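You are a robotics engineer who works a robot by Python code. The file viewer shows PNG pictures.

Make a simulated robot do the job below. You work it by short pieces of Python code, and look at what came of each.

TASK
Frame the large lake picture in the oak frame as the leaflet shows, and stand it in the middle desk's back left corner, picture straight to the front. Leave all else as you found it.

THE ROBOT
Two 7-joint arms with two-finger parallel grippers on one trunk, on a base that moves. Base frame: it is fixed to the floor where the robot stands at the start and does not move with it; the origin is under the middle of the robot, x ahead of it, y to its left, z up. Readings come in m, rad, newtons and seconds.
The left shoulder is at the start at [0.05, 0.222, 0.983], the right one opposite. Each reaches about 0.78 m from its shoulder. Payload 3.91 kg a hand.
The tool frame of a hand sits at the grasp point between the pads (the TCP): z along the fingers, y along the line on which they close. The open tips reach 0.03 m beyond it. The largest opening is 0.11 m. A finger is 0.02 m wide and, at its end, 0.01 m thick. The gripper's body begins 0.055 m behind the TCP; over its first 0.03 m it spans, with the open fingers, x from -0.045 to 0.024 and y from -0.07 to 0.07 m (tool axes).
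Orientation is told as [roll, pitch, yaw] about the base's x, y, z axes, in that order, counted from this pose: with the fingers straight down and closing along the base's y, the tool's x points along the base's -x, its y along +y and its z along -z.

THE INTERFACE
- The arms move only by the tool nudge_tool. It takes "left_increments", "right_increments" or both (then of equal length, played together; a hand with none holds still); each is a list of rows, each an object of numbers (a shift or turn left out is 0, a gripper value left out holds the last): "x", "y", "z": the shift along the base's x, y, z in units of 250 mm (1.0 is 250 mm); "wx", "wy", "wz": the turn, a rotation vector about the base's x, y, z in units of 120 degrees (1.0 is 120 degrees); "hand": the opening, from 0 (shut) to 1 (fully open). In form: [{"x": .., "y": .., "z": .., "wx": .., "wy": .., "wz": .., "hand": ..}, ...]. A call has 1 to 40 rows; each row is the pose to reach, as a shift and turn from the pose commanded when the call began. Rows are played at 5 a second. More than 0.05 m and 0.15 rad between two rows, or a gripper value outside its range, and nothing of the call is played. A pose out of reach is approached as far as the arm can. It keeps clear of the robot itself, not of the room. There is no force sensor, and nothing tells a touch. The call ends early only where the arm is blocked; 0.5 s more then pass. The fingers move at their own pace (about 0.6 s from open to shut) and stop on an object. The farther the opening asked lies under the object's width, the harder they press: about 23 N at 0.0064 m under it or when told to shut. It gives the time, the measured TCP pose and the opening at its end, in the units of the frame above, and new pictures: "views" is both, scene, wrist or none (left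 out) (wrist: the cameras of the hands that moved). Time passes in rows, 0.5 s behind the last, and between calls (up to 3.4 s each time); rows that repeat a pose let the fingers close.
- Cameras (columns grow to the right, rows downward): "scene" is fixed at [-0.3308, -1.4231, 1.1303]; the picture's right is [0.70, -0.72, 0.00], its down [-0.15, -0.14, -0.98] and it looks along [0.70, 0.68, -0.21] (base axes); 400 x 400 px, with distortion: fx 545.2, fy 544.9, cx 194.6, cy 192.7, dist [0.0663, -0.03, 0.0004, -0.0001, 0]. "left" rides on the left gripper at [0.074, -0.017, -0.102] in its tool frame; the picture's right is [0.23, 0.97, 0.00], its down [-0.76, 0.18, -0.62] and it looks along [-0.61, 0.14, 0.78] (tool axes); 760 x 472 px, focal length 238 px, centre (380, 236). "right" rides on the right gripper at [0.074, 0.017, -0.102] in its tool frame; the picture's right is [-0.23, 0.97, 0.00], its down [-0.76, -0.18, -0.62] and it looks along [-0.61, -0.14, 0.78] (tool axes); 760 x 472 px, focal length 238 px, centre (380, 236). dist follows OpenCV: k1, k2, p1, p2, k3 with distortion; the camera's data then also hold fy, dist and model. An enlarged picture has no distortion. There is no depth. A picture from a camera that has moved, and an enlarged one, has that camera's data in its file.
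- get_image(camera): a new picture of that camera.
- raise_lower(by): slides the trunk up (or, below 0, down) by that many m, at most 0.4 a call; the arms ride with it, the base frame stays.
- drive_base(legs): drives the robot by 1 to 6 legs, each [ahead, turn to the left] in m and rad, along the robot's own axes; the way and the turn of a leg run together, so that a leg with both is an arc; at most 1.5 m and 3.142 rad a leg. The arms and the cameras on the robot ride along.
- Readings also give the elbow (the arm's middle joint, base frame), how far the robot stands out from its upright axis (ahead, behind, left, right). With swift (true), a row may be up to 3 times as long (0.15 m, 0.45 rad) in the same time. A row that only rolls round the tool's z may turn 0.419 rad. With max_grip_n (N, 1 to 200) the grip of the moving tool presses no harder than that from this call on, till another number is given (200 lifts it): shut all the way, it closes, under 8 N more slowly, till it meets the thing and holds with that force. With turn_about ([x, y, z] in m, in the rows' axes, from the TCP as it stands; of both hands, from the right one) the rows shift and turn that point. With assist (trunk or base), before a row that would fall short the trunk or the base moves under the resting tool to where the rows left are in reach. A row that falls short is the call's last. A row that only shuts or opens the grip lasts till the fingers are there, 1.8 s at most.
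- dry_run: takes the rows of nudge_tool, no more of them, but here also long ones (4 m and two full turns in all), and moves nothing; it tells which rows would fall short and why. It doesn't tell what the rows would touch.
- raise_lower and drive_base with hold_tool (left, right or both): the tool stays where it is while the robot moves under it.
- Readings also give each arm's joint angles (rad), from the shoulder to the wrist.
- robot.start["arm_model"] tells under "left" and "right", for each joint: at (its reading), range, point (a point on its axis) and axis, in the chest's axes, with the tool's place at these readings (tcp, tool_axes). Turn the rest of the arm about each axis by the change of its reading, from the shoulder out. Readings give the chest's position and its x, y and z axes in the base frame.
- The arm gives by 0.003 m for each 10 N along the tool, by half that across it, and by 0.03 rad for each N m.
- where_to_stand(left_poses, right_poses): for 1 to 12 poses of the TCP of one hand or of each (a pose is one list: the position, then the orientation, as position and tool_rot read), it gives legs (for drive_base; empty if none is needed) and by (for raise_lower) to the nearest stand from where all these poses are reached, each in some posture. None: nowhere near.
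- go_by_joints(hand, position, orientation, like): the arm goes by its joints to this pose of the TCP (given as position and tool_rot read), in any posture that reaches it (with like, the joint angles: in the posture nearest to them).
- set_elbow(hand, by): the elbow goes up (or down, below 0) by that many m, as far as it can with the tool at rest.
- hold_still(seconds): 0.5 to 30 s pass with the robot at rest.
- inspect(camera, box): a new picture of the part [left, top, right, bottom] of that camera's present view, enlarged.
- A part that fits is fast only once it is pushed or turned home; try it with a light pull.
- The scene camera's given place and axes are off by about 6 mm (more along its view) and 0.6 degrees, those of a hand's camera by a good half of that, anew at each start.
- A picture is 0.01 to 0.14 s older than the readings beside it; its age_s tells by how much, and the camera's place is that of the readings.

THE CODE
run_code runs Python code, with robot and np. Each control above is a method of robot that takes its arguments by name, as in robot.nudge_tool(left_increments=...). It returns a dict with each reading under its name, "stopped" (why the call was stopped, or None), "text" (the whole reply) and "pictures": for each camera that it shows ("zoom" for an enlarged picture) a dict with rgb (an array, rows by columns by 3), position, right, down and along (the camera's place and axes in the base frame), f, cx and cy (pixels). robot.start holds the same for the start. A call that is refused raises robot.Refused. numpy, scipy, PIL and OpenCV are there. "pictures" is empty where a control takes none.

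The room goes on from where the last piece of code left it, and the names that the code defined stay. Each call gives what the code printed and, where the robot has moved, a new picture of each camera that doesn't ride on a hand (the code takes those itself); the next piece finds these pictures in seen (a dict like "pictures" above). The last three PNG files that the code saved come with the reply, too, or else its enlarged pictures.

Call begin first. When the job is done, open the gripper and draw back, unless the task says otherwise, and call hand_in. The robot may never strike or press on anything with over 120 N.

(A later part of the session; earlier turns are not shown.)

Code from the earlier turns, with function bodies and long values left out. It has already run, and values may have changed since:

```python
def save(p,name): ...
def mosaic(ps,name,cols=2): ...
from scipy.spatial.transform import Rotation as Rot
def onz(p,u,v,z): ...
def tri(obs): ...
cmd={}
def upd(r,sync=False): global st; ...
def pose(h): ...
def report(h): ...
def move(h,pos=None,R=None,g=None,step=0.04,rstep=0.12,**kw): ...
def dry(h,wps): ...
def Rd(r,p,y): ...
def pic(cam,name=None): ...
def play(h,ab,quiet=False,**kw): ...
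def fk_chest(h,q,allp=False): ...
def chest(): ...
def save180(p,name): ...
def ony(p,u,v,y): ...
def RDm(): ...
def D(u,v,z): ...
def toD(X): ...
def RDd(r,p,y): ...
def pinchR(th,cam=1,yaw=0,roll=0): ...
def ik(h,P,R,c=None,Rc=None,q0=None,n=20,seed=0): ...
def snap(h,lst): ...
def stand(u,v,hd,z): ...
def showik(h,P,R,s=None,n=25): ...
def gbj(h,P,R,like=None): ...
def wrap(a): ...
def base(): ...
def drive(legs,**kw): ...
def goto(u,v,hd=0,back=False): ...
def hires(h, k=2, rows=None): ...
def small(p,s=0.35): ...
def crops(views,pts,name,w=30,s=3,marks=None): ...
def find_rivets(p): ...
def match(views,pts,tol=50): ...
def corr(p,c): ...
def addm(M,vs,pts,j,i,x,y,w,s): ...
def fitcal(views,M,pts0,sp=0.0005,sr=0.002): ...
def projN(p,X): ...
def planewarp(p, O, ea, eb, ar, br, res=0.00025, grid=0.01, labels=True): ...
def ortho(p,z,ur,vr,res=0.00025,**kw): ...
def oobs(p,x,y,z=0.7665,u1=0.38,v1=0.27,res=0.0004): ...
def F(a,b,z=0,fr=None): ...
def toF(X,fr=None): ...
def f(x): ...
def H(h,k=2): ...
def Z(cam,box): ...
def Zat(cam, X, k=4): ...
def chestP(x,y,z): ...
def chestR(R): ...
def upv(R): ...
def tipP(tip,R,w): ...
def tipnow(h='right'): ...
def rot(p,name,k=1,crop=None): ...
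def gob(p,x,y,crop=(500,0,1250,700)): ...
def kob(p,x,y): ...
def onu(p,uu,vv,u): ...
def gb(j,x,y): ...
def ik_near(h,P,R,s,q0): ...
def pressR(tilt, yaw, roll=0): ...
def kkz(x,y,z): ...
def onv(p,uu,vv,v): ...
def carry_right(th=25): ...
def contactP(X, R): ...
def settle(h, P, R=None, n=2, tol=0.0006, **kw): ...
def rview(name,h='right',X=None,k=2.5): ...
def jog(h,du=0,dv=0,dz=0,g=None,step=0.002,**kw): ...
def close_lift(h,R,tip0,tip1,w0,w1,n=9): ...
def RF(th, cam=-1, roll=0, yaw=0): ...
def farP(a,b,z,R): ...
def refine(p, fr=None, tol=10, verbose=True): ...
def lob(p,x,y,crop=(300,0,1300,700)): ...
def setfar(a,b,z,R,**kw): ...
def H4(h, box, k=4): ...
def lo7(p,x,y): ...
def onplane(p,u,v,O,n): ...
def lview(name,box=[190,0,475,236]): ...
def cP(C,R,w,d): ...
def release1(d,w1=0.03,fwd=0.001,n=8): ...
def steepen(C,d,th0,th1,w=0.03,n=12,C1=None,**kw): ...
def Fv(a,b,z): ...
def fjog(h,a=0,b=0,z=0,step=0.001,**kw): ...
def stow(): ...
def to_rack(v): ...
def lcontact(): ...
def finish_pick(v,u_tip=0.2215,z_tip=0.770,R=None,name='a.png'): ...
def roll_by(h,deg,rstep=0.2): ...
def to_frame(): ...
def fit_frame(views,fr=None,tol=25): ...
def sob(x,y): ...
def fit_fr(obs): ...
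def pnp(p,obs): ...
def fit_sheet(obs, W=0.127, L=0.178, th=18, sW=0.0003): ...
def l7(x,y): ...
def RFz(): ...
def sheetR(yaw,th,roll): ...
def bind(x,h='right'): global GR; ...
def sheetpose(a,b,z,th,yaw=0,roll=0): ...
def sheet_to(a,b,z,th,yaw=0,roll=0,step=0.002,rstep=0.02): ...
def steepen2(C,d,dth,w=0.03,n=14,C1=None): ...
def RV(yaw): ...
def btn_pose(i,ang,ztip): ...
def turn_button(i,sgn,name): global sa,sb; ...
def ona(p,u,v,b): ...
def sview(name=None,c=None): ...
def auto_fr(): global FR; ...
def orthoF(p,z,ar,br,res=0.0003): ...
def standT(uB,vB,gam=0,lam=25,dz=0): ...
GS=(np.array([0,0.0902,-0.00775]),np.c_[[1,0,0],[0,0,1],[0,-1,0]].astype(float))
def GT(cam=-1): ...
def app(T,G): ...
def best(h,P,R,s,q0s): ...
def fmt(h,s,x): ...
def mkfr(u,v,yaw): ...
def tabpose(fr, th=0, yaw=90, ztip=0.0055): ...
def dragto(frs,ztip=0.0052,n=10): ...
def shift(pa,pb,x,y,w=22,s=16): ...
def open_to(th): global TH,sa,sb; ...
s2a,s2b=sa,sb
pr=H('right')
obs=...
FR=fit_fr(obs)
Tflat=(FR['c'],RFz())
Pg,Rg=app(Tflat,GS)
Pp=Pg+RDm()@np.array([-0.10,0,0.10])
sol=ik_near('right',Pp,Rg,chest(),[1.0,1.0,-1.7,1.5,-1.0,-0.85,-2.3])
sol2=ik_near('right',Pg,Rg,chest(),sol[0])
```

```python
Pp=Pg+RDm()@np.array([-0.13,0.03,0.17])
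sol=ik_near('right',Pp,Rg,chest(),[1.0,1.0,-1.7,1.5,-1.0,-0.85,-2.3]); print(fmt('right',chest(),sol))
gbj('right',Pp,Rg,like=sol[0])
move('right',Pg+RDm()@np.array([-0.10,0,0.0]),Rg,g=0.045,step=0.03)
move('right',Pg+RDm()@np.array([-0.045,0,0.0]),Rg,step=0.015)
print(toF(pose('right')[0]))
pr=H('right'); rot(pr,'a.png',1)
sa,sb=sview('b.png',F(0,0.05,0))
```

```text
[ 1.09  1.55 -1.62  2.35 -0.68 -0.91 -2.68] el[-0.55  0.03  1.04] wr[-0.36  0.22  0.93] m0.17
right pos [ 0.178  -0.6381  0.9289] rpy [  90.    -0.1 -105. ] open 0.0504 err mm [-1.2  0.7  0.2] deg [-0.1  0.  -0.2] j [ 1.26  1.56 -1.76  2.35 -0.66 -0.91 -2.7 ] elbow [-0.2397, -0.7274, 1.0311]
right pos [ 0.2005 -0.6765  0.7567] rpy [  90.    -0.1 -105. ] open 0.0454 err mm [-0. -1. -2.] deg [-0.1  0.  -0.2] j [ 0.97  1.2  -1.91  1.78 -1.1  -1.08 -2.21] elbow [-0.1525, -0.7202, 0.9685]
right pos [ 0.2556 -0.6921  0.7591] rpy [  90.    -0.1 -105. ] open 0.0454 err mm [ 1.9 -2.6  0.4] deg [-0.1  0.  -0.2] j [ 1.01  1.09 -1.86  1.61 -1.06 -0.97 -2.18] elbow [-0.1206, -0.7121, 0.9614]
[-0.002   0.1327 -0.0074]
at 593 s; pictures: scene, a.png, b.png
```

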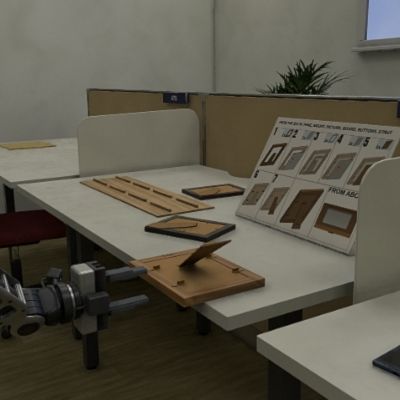

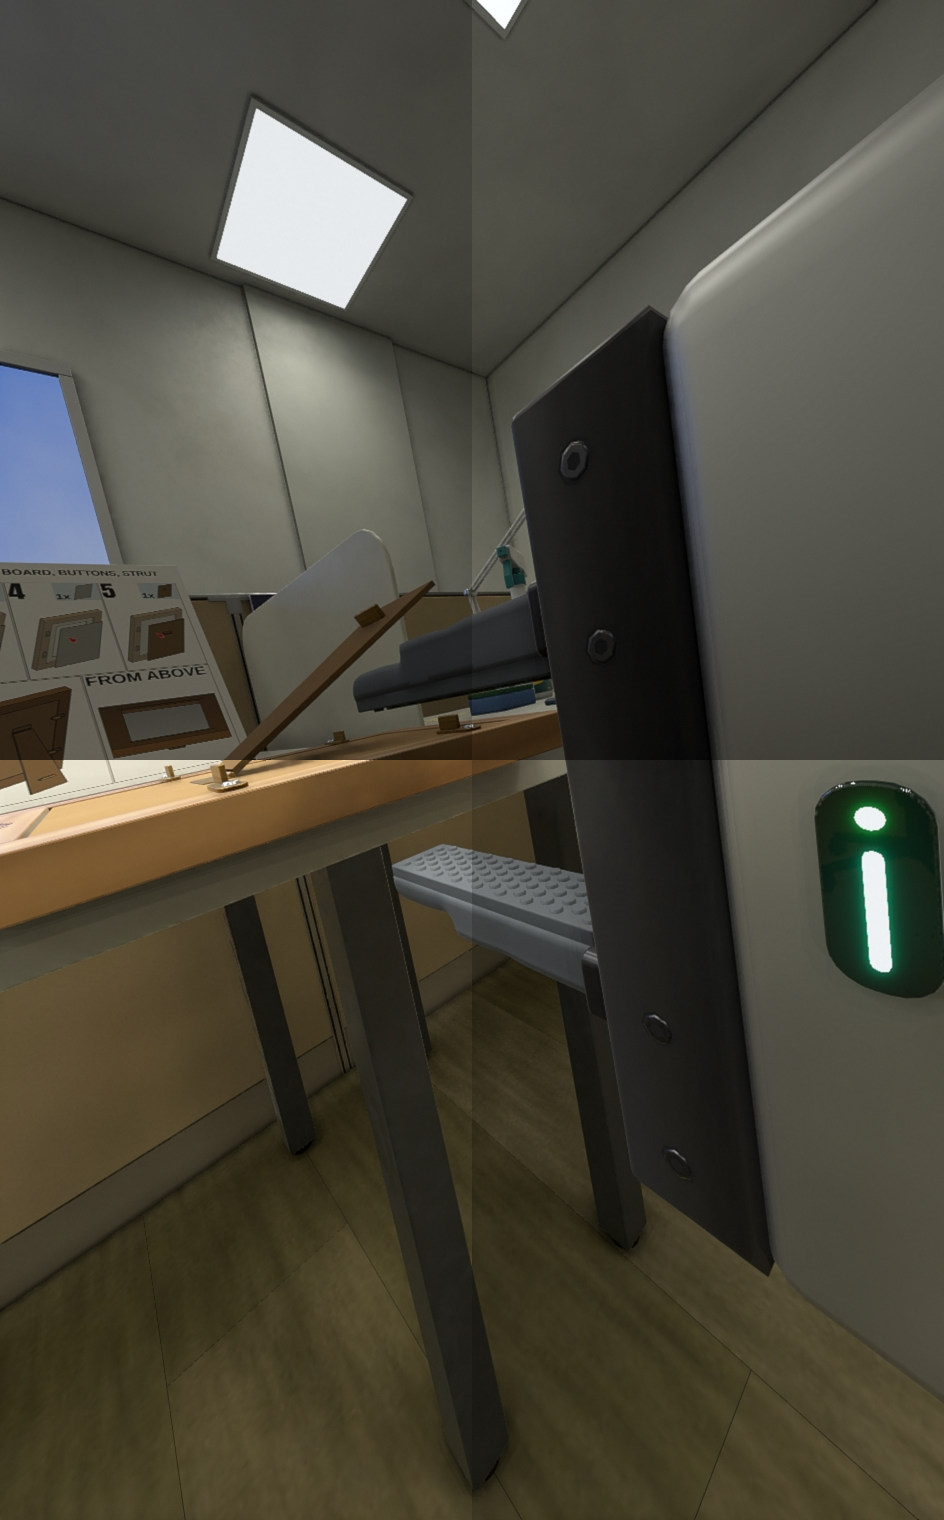

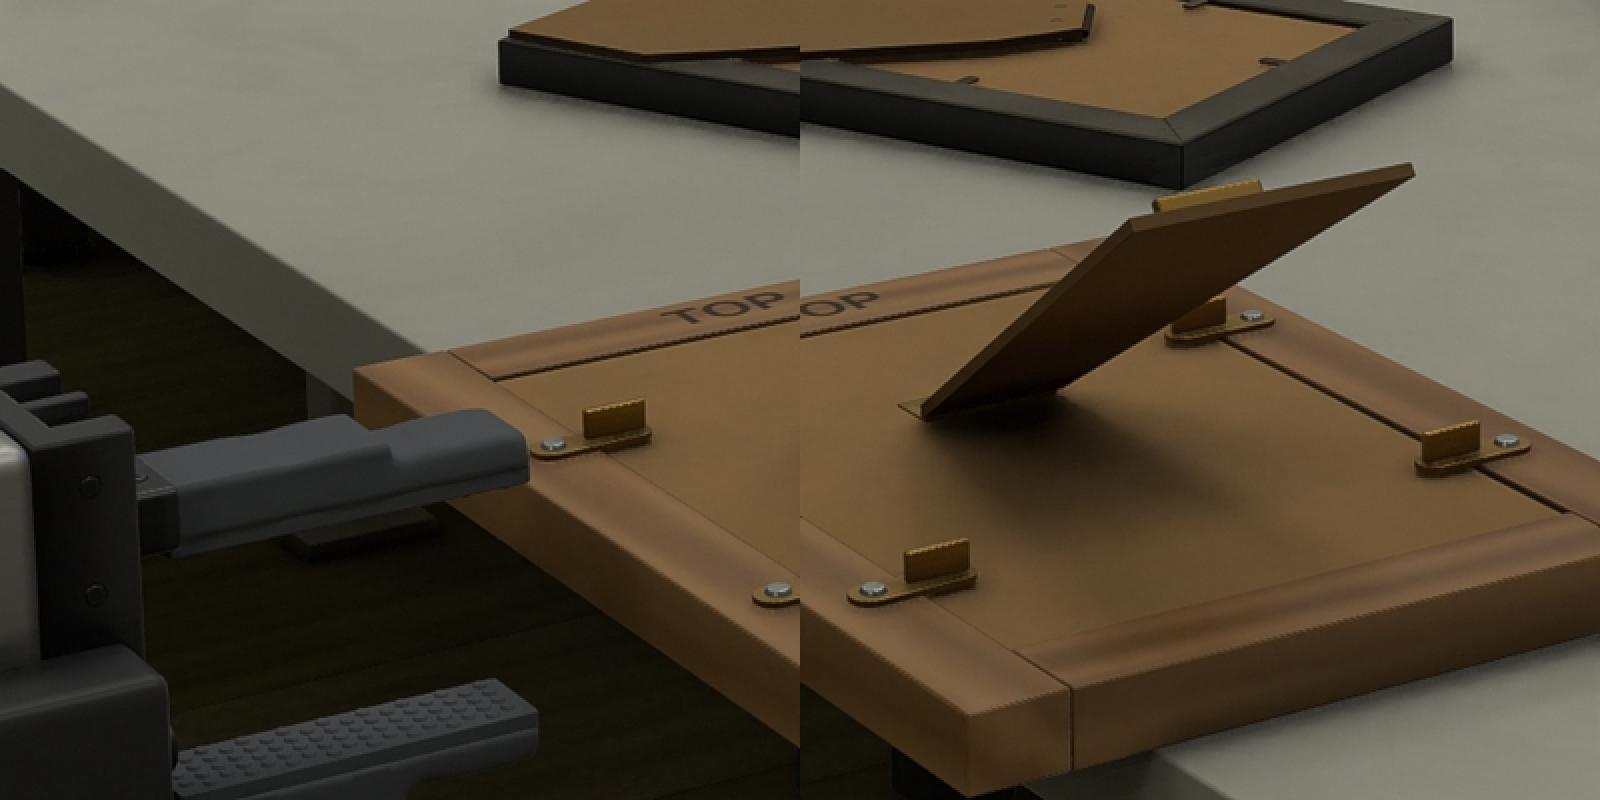

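```python
move('right',F(0,0.10,-0.0077),Rg,g=0.036,step=0.008)
e=toF(pose('right')[0]); print(e)
move('right',cmd['right'][0]+Fv(0-e[0],0.087-e[1],-0.0077-e[2]),step=0.004)
e=toF(pose('right')[0]); print(e)
sa,sb=sview('a.png',F(0,0.05,0))
move('right',g=0.0)
e=toF(pose('right')[0]); print(e)
Pm,Rm=pose('right'); GS=(RFz().T@(Pm-FR['c']),RFz().T@Rm); print(GS)
g0=pic('right'); h0=H('right')
jog('right',dz=0.012,step=0.002)
sa,sb=sview('b.png',F(0,0.02,0))
h1=H('right'); rot(h1,'c.png',1)
```

```text
right pos [ 0.2877 -0.6984  0.7596] rpy [  90.    -0.1 -104.5] open 0.0364 err mm [-0.   0.1  0.8] deg [-0.1  0.   0.3] j [ 1.04  1.02 -1.83  1.48 -1.06 -0.9  -2.14] elbow [-0.1016, -0.708, 0.9546]
[ 0.0001  0.1001 -0.0069]
right pos [ 0.3015 -0.7029  0.7579] rpy [  90.    -0.1 -104.5] open 0.0364 err mm [ 1.2 -1.  -0.1] deg [-0.1  0.   0.3] j [ 1.04  0.98 -1.82  1.42 -1.06 -0.87 -2.12] elbow [-0.0934, -0.7035, 0.9493]
[-0.0007  0.0856 -0.0086]
right pos [ 0.3014 -0.7031  0.7584] rpy [  90.    -0.1 -104.5] open 0.0159 err mm [ 1.1 -1.2  0.4] deg [-0.1  0.   0.3] j [ 1.04  0.98 -1.82  1.42 -1.06 -0.87 -2.12] elbow [-0.0934, -0.7035, 0.9493]
[-0.0009  0.0856 -0.0081]
(array([-0.0009,  0.0856, -0.0081]), array([[ 1.    ,  0.002 ,  0.006 ],
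       [ 0.006 ,  0.0002, -1.    ],
       [-0.002 ,  1.    ,  0.0002]]))
right pos [ 0.302  -0.7033  0.7699] rpy [  89.5    0.1 -104.5] open 0.016 err mm [ 1.7 -1.4 -0.1] deg [0.2 0.5 0.4] j [ 1.1   1.01 -1.86  1.47 -1.02 -0.86 -2.14] elbow [-0.096, -0.7079, 0.9605]
at 598 s; pictures: scene, a.png, b.png, c.png
```

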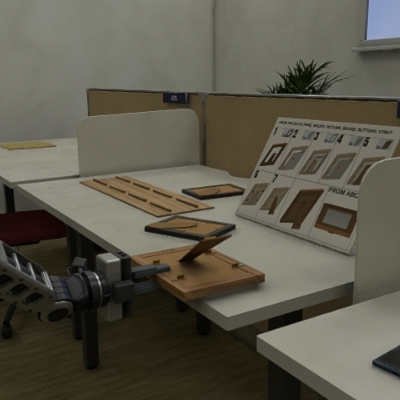

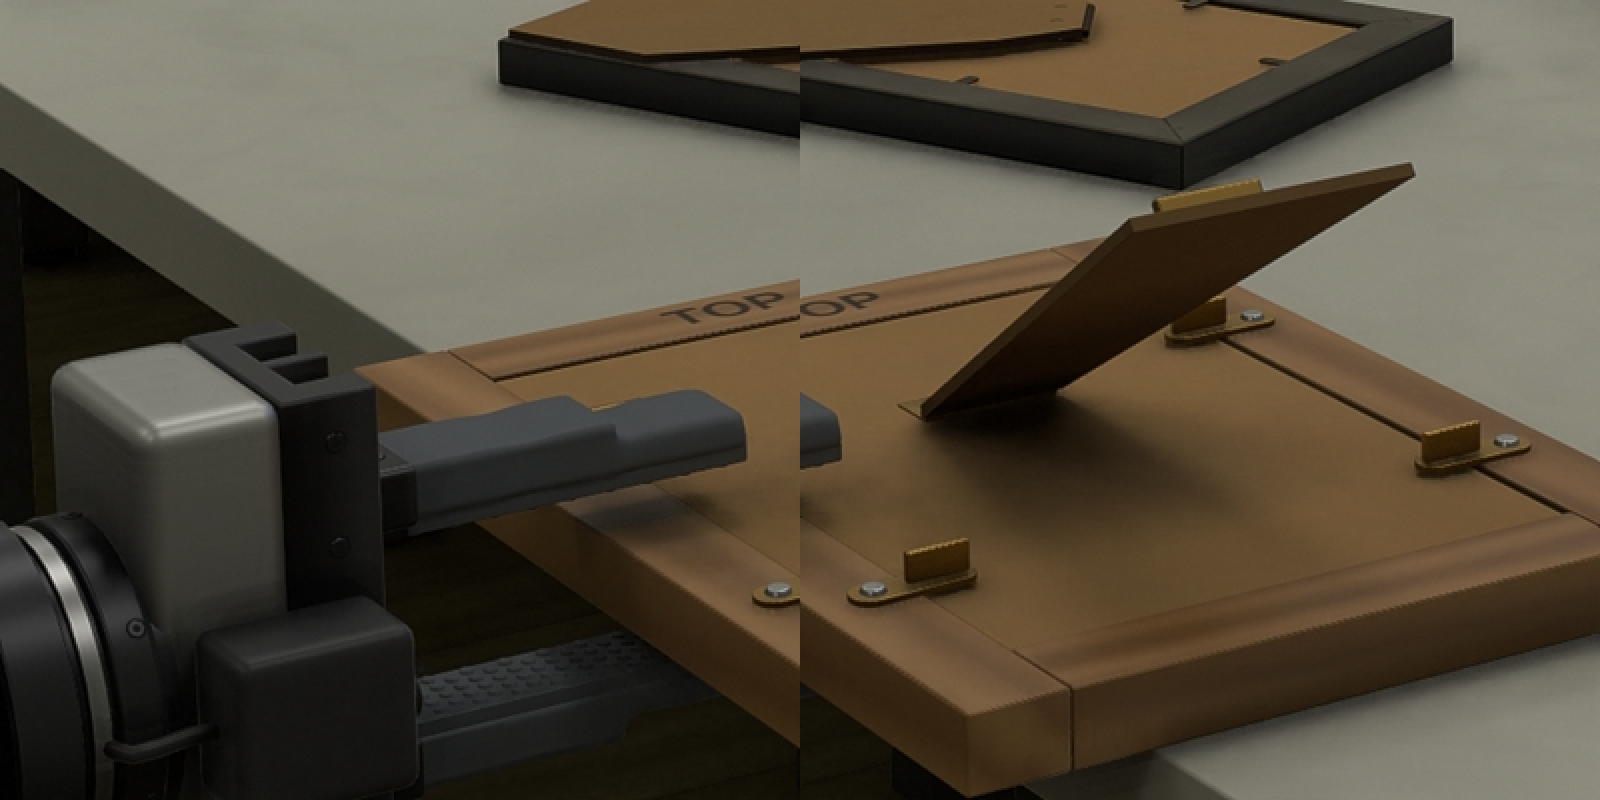

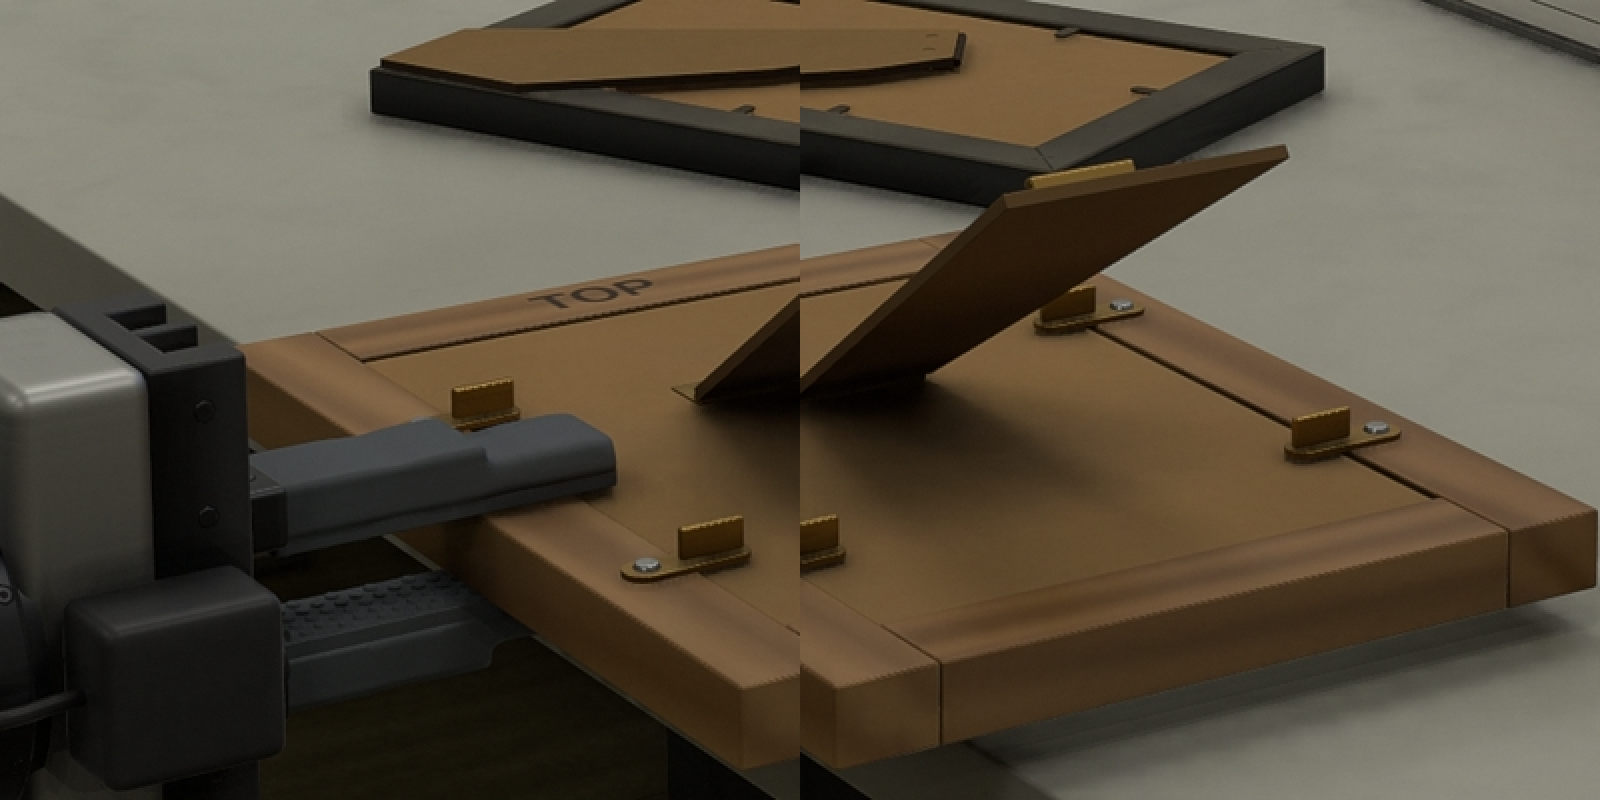

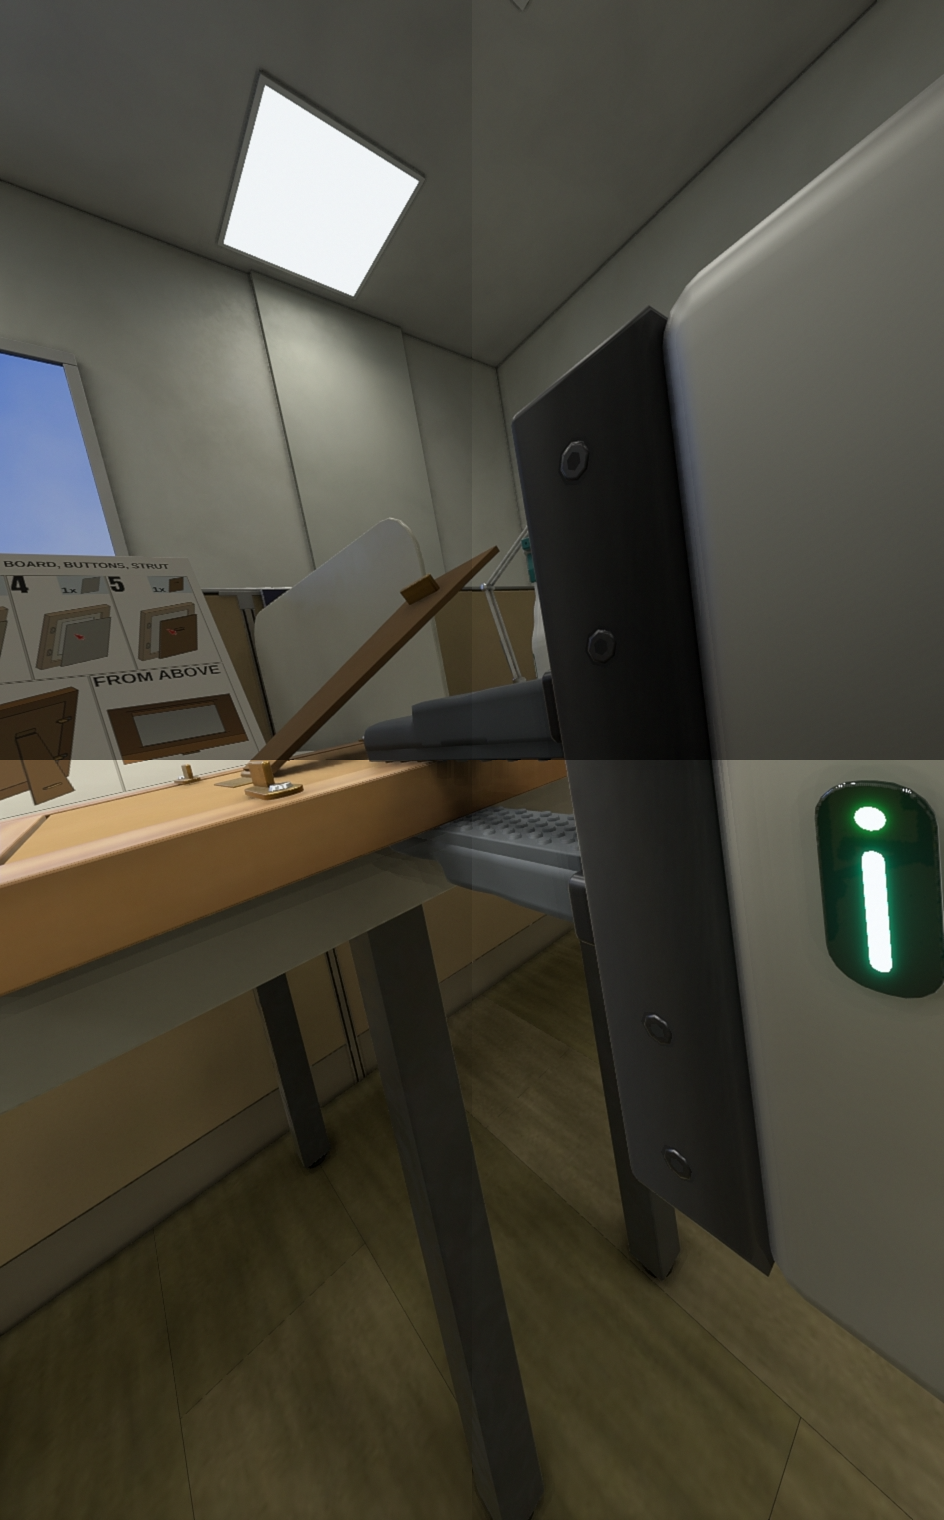

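```python
def smooth(h,P1,R1=None,n=15,g=None,pivot=None,**kw):
    P0,R0=cmd[h]; R1=R0 if R1 is None else R1; P1=P0 if P1 is None else np.array(P1)
    rv=Rot.from_matrix(R1@R0.T).as_rotvec(); rows=[]
    for i in range(1,n+1):
        s=(1-np.cos(np.pi*i/n))/2
        rows.append((P0+(P1-P0)*s,Rot.from_rotvec(rv*s).as_matrix()@R0,g))
    return play(h,rows,**kw)
def track():
    p=H('right')
    # (x,y) in the unrotated picture
    out={k:shift(hr,p,1520-1-y,x,w=w,s=40) for k,(x,y,w) in dict(foot=(490,555,12),tab=(420,590,16),farbtn=(186,775,12),nearbtn=(275,782,24)).items()}
    print(out); return p
hr=h1
def frameT(h='right',G=None):
    G=G or GS; P,R=pose(h); Rf=R@G[1].T; return P-Rf@G[0],Rf
smooth('right',D(0.04,0.19,0.878),n=15)
p=track()
R0=cmd['right'][1]; ax=R0[:,2]
smooth('right',None,Rot.from_rotvec(ax*np.radians(55)).as_matrix()@R0,n=18)
p=track(); rot(p,'c.png',1)
sa,sb=sview('b.png',frameT()[0])
```

```text
right pos [ 0.3769 -0.7223  0.8776] rpy [  90.1    0.1 -104.4] open 0.016 err mm [ 0.7 -0.8 -0.4] deg [ 0.  -0.1  0.5] j [ 1.32  0.96 -1.77  1.4  -0.79 -0.6  -2.34] elbow [-0.0676, -0.7066, 0.9946]
{'foot': (-1, 0, 0.99), 'tab': (-1, 0, 0.99), 'farbtn': (0, 0, 0.93), 'nearbtn': (0, 0, 0.97)}
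STOPPED/SHORT None
t: 605.6
left_position: [0.2161, -0.0501, 1.002]
left_tool_rot: [0.525, 0.003, -1.648]
left_opening: 0.0001
left_joint angles: [1.906, 1.244, -1.293, 2.492, 1.588, -1.773, -0.166]
left_elbow: [0.1167, 0.2315, 1.0833]
right_position: [0.3762, -0.7211, 0.8781]
right_tool_rot: [1.575, 0.959, -1.825]
right_opening: 0.016
right_joint angles: [1.183, 0.977, -1.539, 1.407, -0.764, -0.541, -1.518]
right_elbow: [-0.0792, -0.7041, 0.9717]
right joints allow a turn about the tool's z of: [6.283, -1.92]
trunk travel left (down, up): [-0.286, 0.197]
robot x, y, heading: [-0.1646, -0.205, -0.271]
stands out: [0.693, 0.293, 0.557, 0.517]
chest position: [-0.1684, -0.2049, 1.0402]
chest axes: [[0.9638, -0.2667, -0.0003], [0.2667, 0.9638, 0.0002], [0.0002, -0.0003, 1.0]]
right pos [ 0.3762 -0.7211  0.8781] rpy [  90.2   54.9 -104.6] open 0.016 err mm [-0.   0.4  0.1] deg [ 85.2   8.6 -96.2] j [ 1.18  0.98 -1.54  1.41 -0.76 -0.54 -1.52] elbow [-0.0792, -0.7041, 0.9717]
{'foot': (-28, -26, 0.82), 'tab': (-2, 1, 0.96), 'farbtn': (-1, 1, 0.61), 'nearbtn': (0, 1, 0.71)}
at 606 s; pictures: scene, c.png, b.png
```

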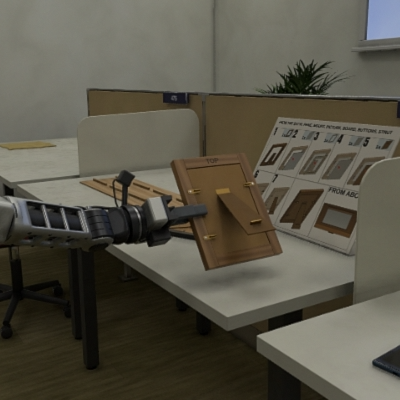

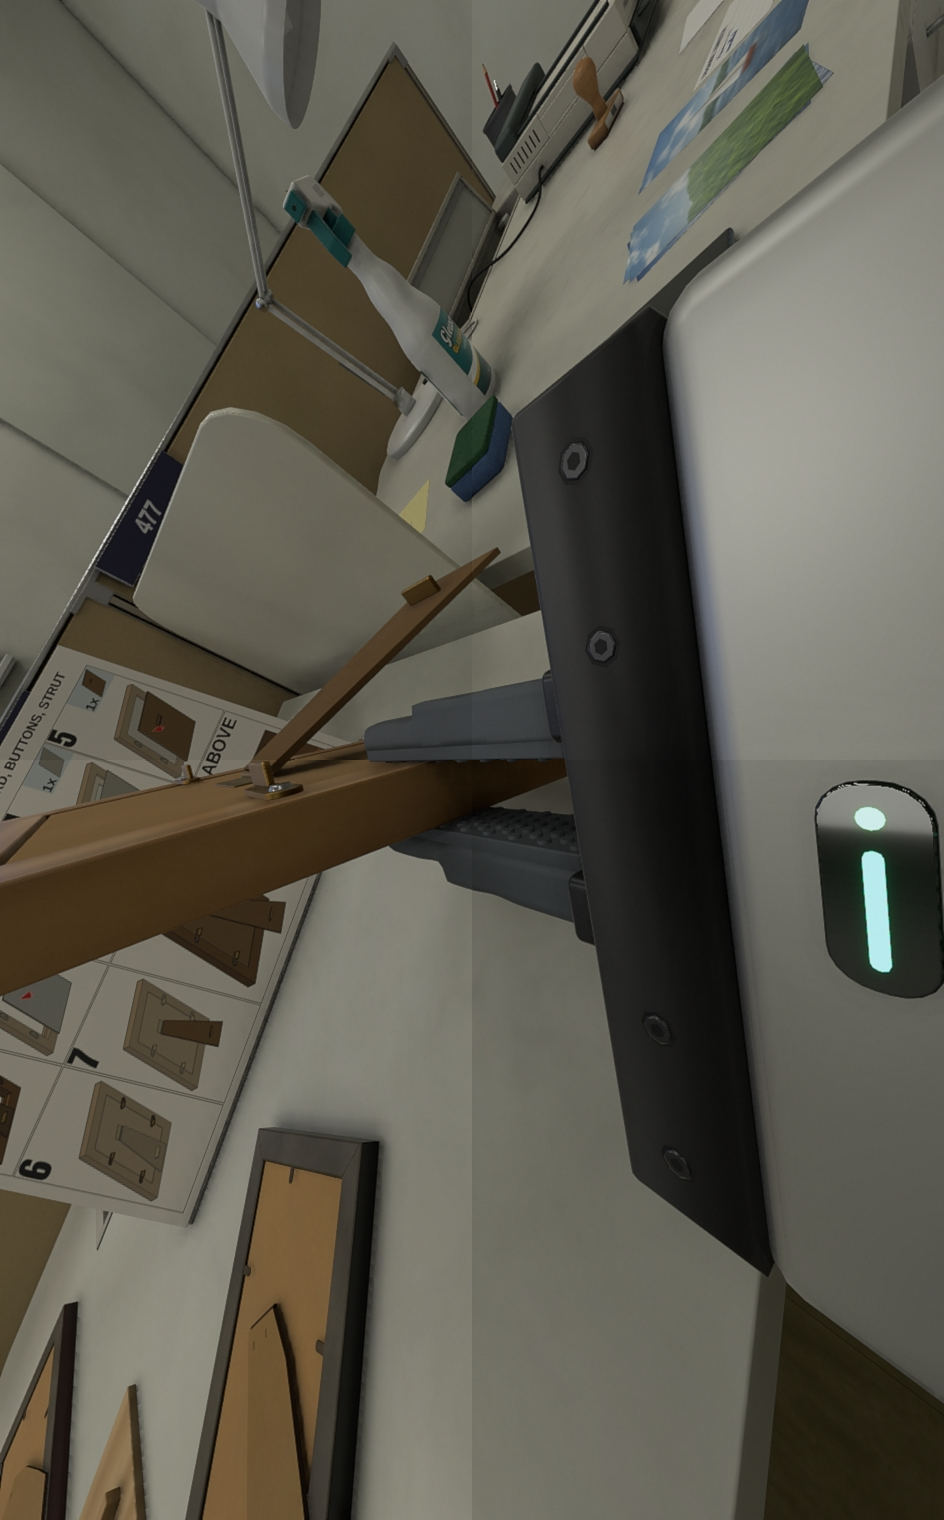

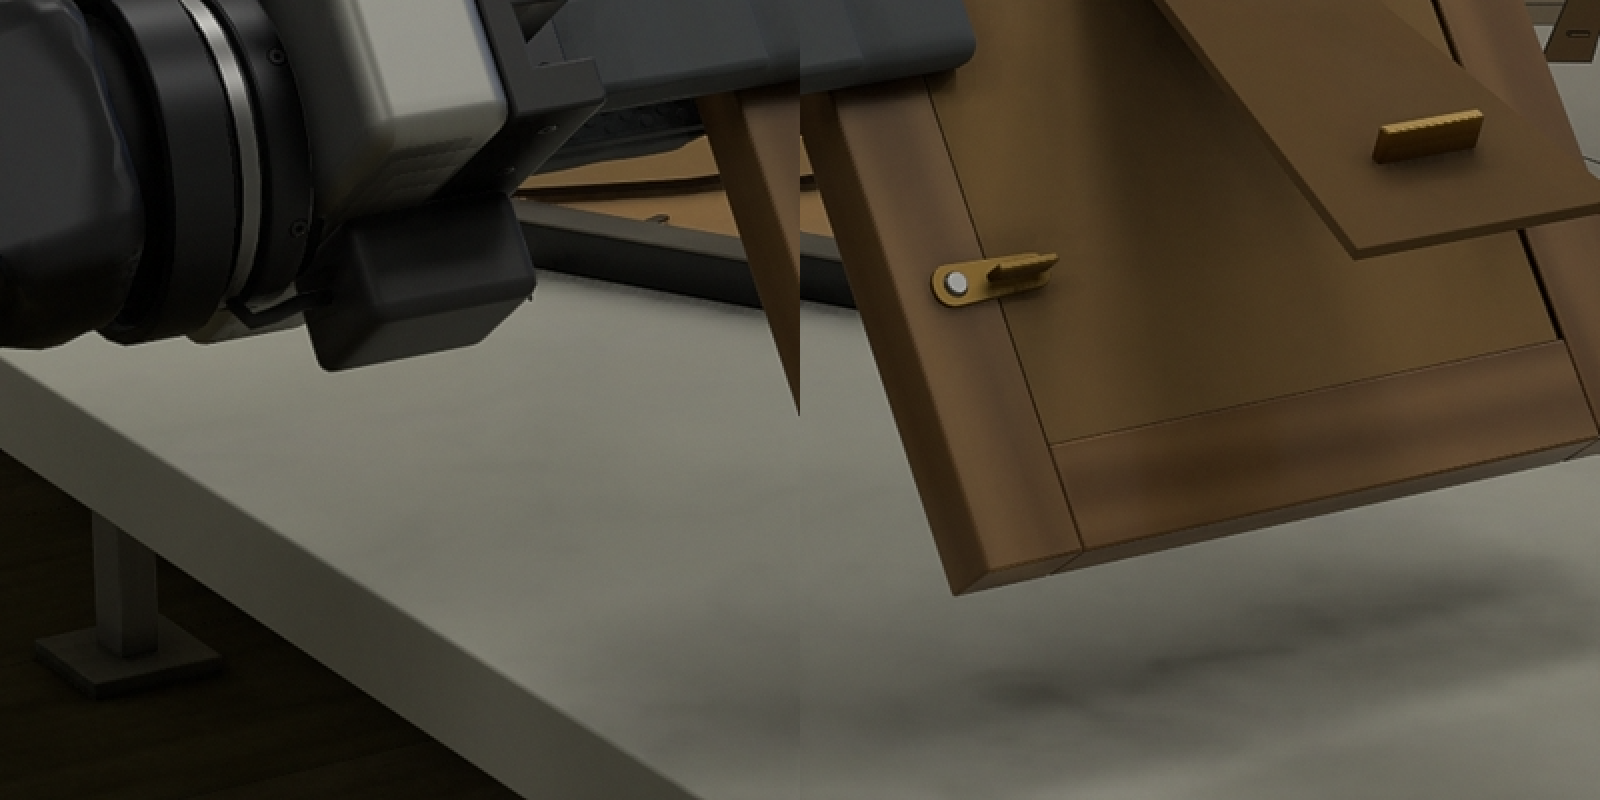

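```python
import types,dis
used=set()
def names(co):
    s=set(i.argval for i in dis.get_instructions(co) if i.opname=='LOAD_GLOBAL')
    for c in co.co_consts:
        if isinstance(c,types.CodeType): s|=names(c)
    return s
for k,v in list(globals().items()):
    if isinstance(v,types.FunctionType) and v.__globals__ is globals():
        for n in names(v.__code__):
            if n in globals() and not callable(globals()[n]) and not isinstance(globals()[n],types.ModuleType): used.add((n,k))
from collections import defaultdict
dd=defaultdict(list)
for n,k in used: dd[n].append(k)
print(dict(dd))
```

```text
{'FR': ['Fv', 'fit_fr', 'RF', 'toF', 'fit_frame', 'RFz', 'open_to', 'release1', 'F', 'sview'], 'GS': ['frameT'], 'DO': ['D', 'toD'], 'R0': ['R2rpy', 'rpy2R'], 'cmd': ['roll_by', 'jog', 'release1', 'gbj', 'fjog', 'f', 'play', 'steepen2', 'rows_for', 'settle', 'turn_button', 'upd', 'bind', 'report', 'rel', 'dry', 'smooth', 'finish_pick'], 'CAL': ['Zat', 'sview', 'H4', 'Z', 'H'], 'TAB': ['tabpose'], 'AM': ['ik', 'fk_chest'], 'FP': ['pnp', 'fit_fr'], 'sb': ['open_to', 'sob', 'auto_fr'], 'robot': ['gbj', 'play', 'zoom', 'to_frame', 'to_rack', 'drive', 'dry', 'pic'], 'rivF': ['refine', 'fit_frame', 'btn_pose'], 'DA': ['fit_fr', 'RF', 'RDm', 'base', 'mkfr', 'fit_frame'], 'st': ['chest', 'upd', 'drive', 'report', 'open_to', 'tipnow', 'pose'], 'TH': ['open_to'], 'ref_b': ['open_to'], 'kk': ['kkz'], 'sa': ['sob', 'auto_fr', 'open_to'], 'hr': ['track'], 'Ls': ['farP', 'setfar'], 'off': ['setfar'], 'G': ['gb'], 'ref_a': ['open_to'], 'GR': ['sheetpose', 'bind']}
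at 606 s; pictures: none, as the robot has not moved
```

```python
Rflat=R0.copy()
R0=np.diag([-1.,1,-1])
cmd['right']=pose('right')
Rexp=Rot.from_rotvec(Rflat[:,2]*np.radians(55)).as_matrix()@Rflat
print('diff deg',np.degrees(Rot.from_matrix(cmd['right'][1]@Rexp.T).as_rotvec()).round(2))
print('left',np.degrees(Rot.from_matrix(cmd['left'][1]@pose('left')[1].T).as_rotvec()).round(2))
assert np.linalg.norm(Rot.from_matrix(cmd['right'][1]@Rexp.T).as_rotvec())<0.02
smooth('right',None,Rot.from_rotvec(Rflat[:,2]*np.radians(111)).as_matrix()@Rflat,n=18)
p=track()
upd(robot.hold_still(seconds=5))
p=track(); rot(p,'c.png',1)
T=frameT(); print(toD(T[0]),(RDm().T@T[1]).round(3))
save(Zat('scene',T[0],2.5),'b.png')
```

```text
diff deg [-0.09 -0.12  0.09]
left [ 0.   -0.   -0.11]
right pos [ 0.3768 -0.7217  0.8778] rpy [-90.2  69.   74.9] open 0.016 err mm [ 0.6 -0.6 -0.3] deg [-0.  -0.1 -0. ] j [ 0.96  0.95 -1.2   1.41 -0.73 -0.45 -0.75] elbow [-0.0896, -0.6951, 0.938]
{'foot': (1, 7, 0.95), 'tab': (2, 6, 0.84), 'farbtn': (4, 6, 0.71), 'nearbtn': (3, 5, 0.53)}
{'foot': (1, 7, 0.96), 'tab': (12, 40, 0.84), 'farbtn': (4, 6, 0.71), 'nearbtn': (3, 5, 0.53)}
[0.1262 0.1822 0.8754] [[ 0.004 -1.    -0.001]
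 [-0.359 -0.001 -0.933]
 [ 0.933  0.004 -0.359]]
at 614 s; pictures: scene, c.png, b.png
```

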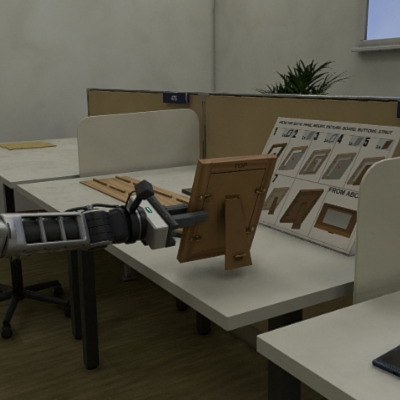

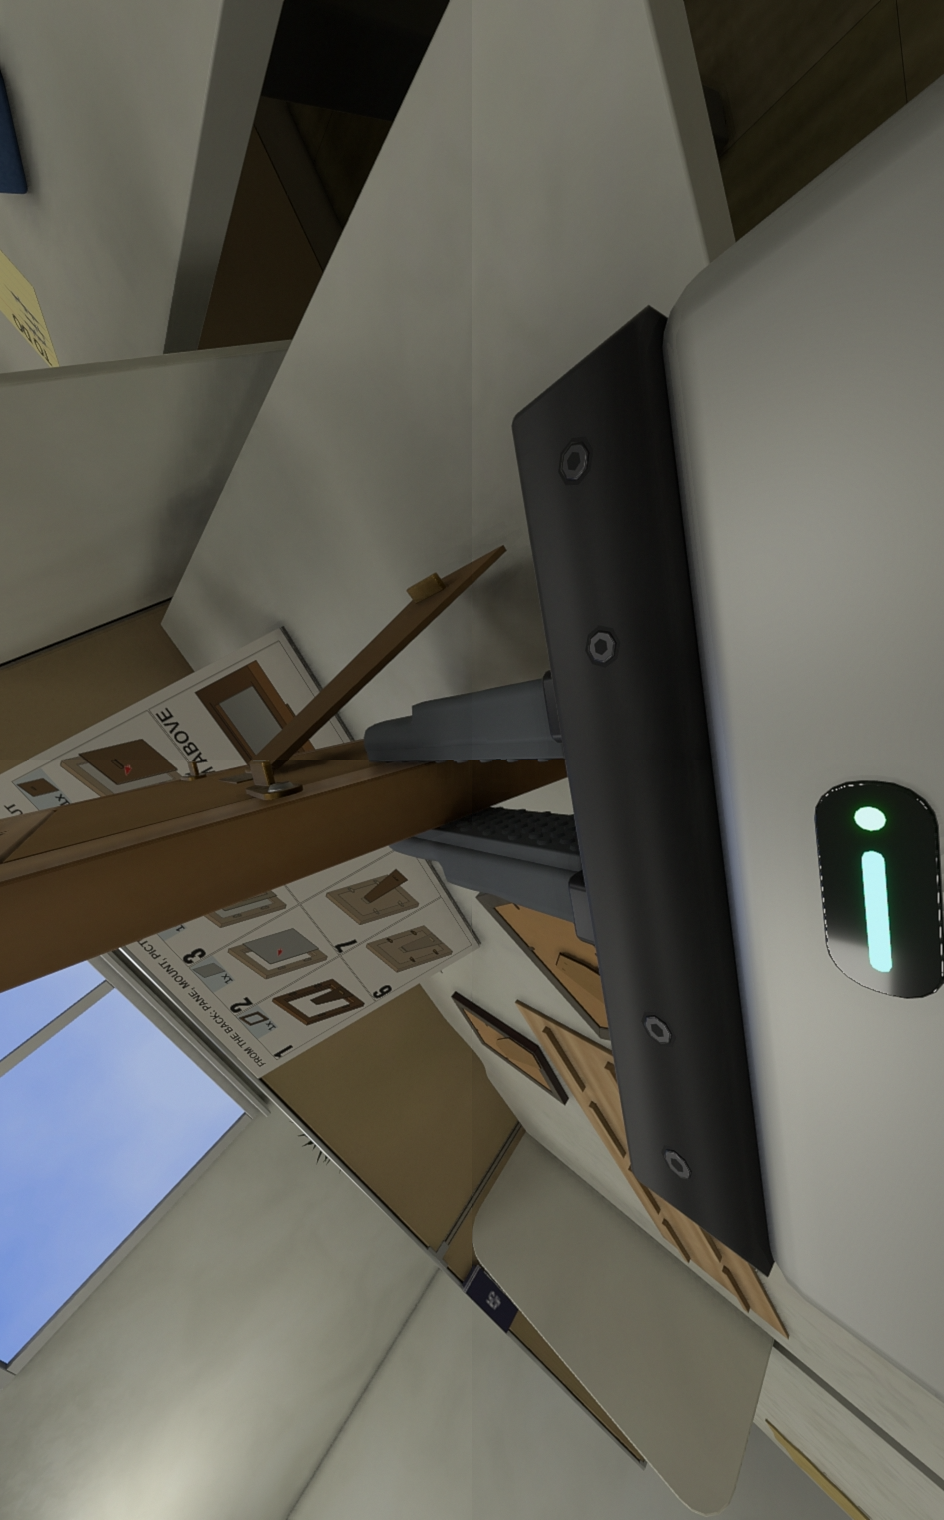

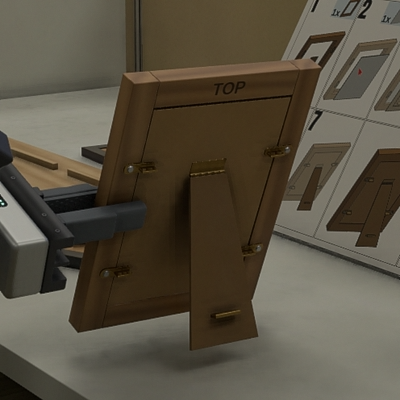

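```python
pl=H('left'); save(pl,'a.png')
save(Zat('left',T[0],5),'b.png')
```

```text
at 614 s; pictures: a.png, b.png
```

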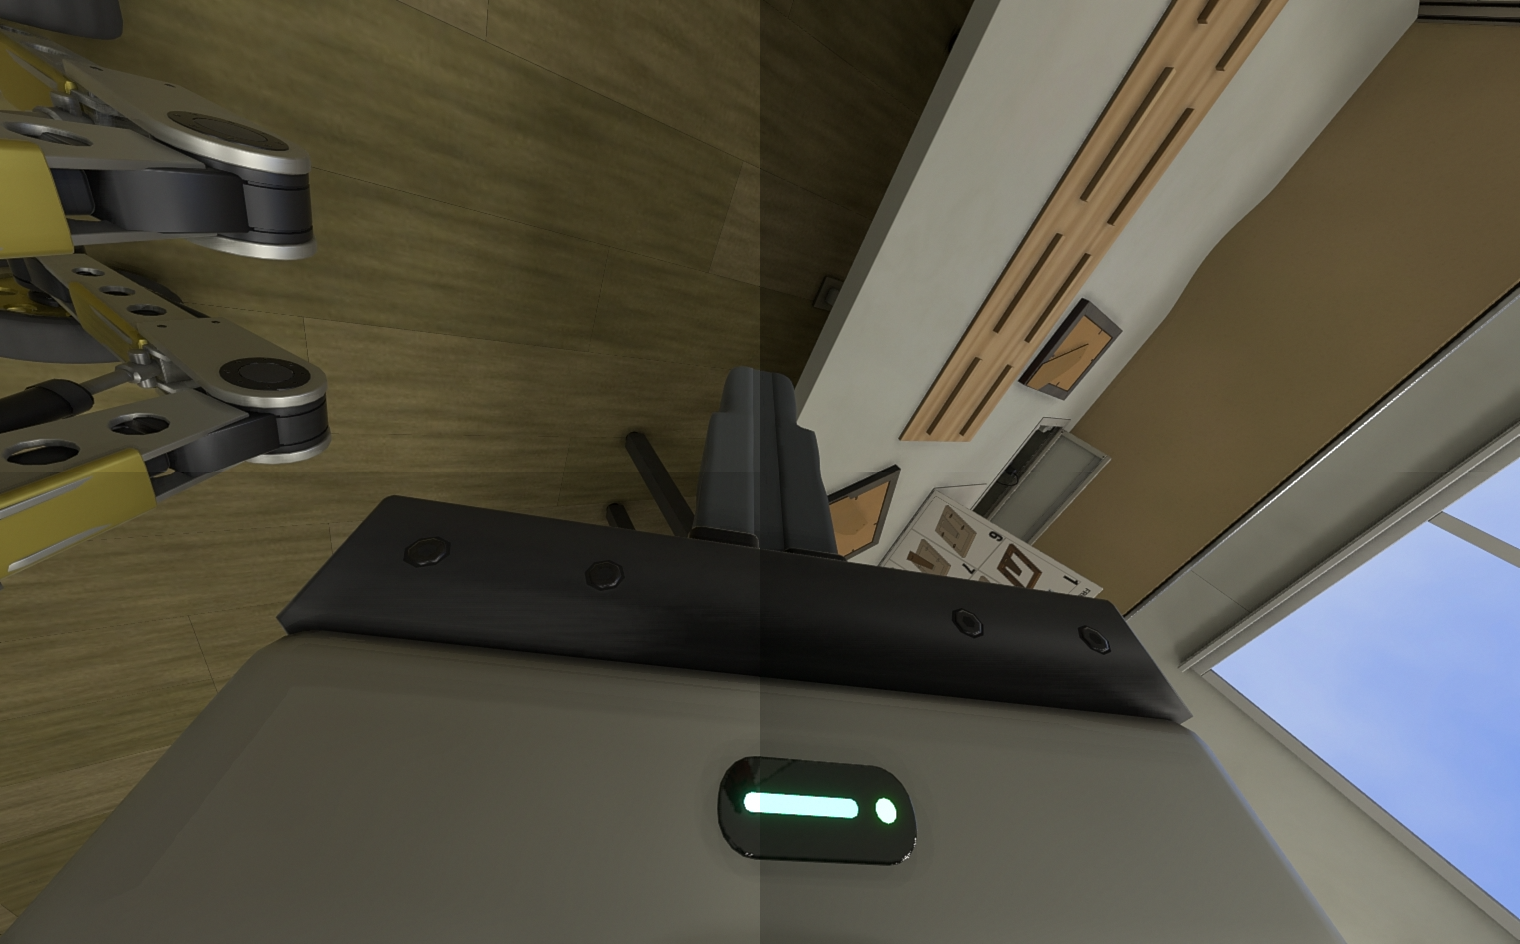

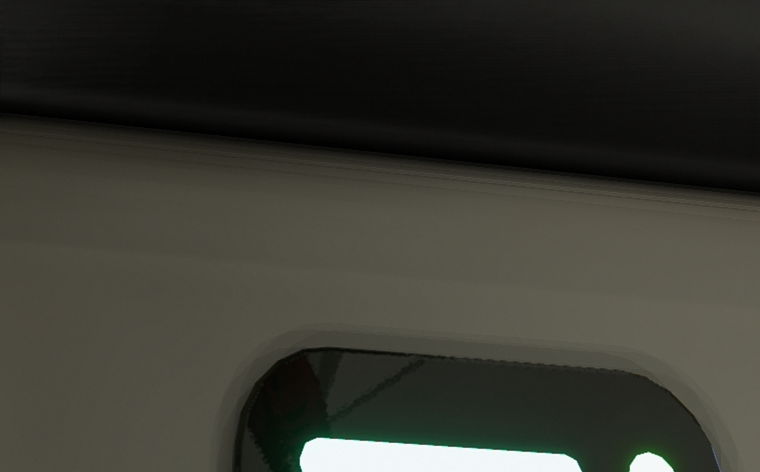

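```python
smooth('right',cmd['right'][0]+[0,0,-0.0145],n=8)
jog('right',dz=-0.006,step=0.001)
p=track()
b0=Zat('scene',T[0]-[0,0,0.02],3)
move('right',g=0.03)
p=track(); 
b1=Zat('scene',T[0]-[0,0,0.02],3)
mosaic([small(b0,2),small(b1,2)],'b.png'); rot(p,'c.png',1)
```

```text
right pos [ 0.3773 -0.7226  0.8625] rpy [-90.3  69.1  74.9] open 0.016 err mm [ 1.1 -1.5 -1.1] deg [-0.1 -0.1  0.1] j [ 0.92  0.93 -1.18  1.38 -0.81 -0.45 -0.7 ] elbow [-0.0853, -0.6888, 0.9307]
right pos [ 0.3778 -0.7227  0.8591] rpy [-91.6  68.7  73.5] open 0.016 err mm [ 1.6 -1.6  1.5] deg [ 0.1 -0.6 -0.2] j [ 0.91  0.92 -1.16  1.36 -0.85 -0.45 -0.66] elbow [-0.0856, -0.6905, 0.9218]
{'foot': (-26, -20, 0.71), 'tab': (12, 40, 0.78), 'farbtn': (3, 6, 0.54), 'nearbtn': (3, 5, 0.55)}
right pos [ 0.3772 -0.7219  0.8577] rpy [-89.6  69.   75.4] open 0.0301 err mm [ 1.  -0.8  0.1] deg [ 0.1  0.2 -0.2] j [ 0.92  0.92 -1.18  1.36 -0.82 -0.45 -0.69] elbow [-0.0869, -0.6933, 0.9261]
{'foot': (3, 2, 0.74), 'tab': (4, 2, 0.78), 'farbtn': (3, 1, 0.61), 'nearbtn': (4, 34, 0.32)}
at 619 s; pictures: scene, b.png, c.png
```

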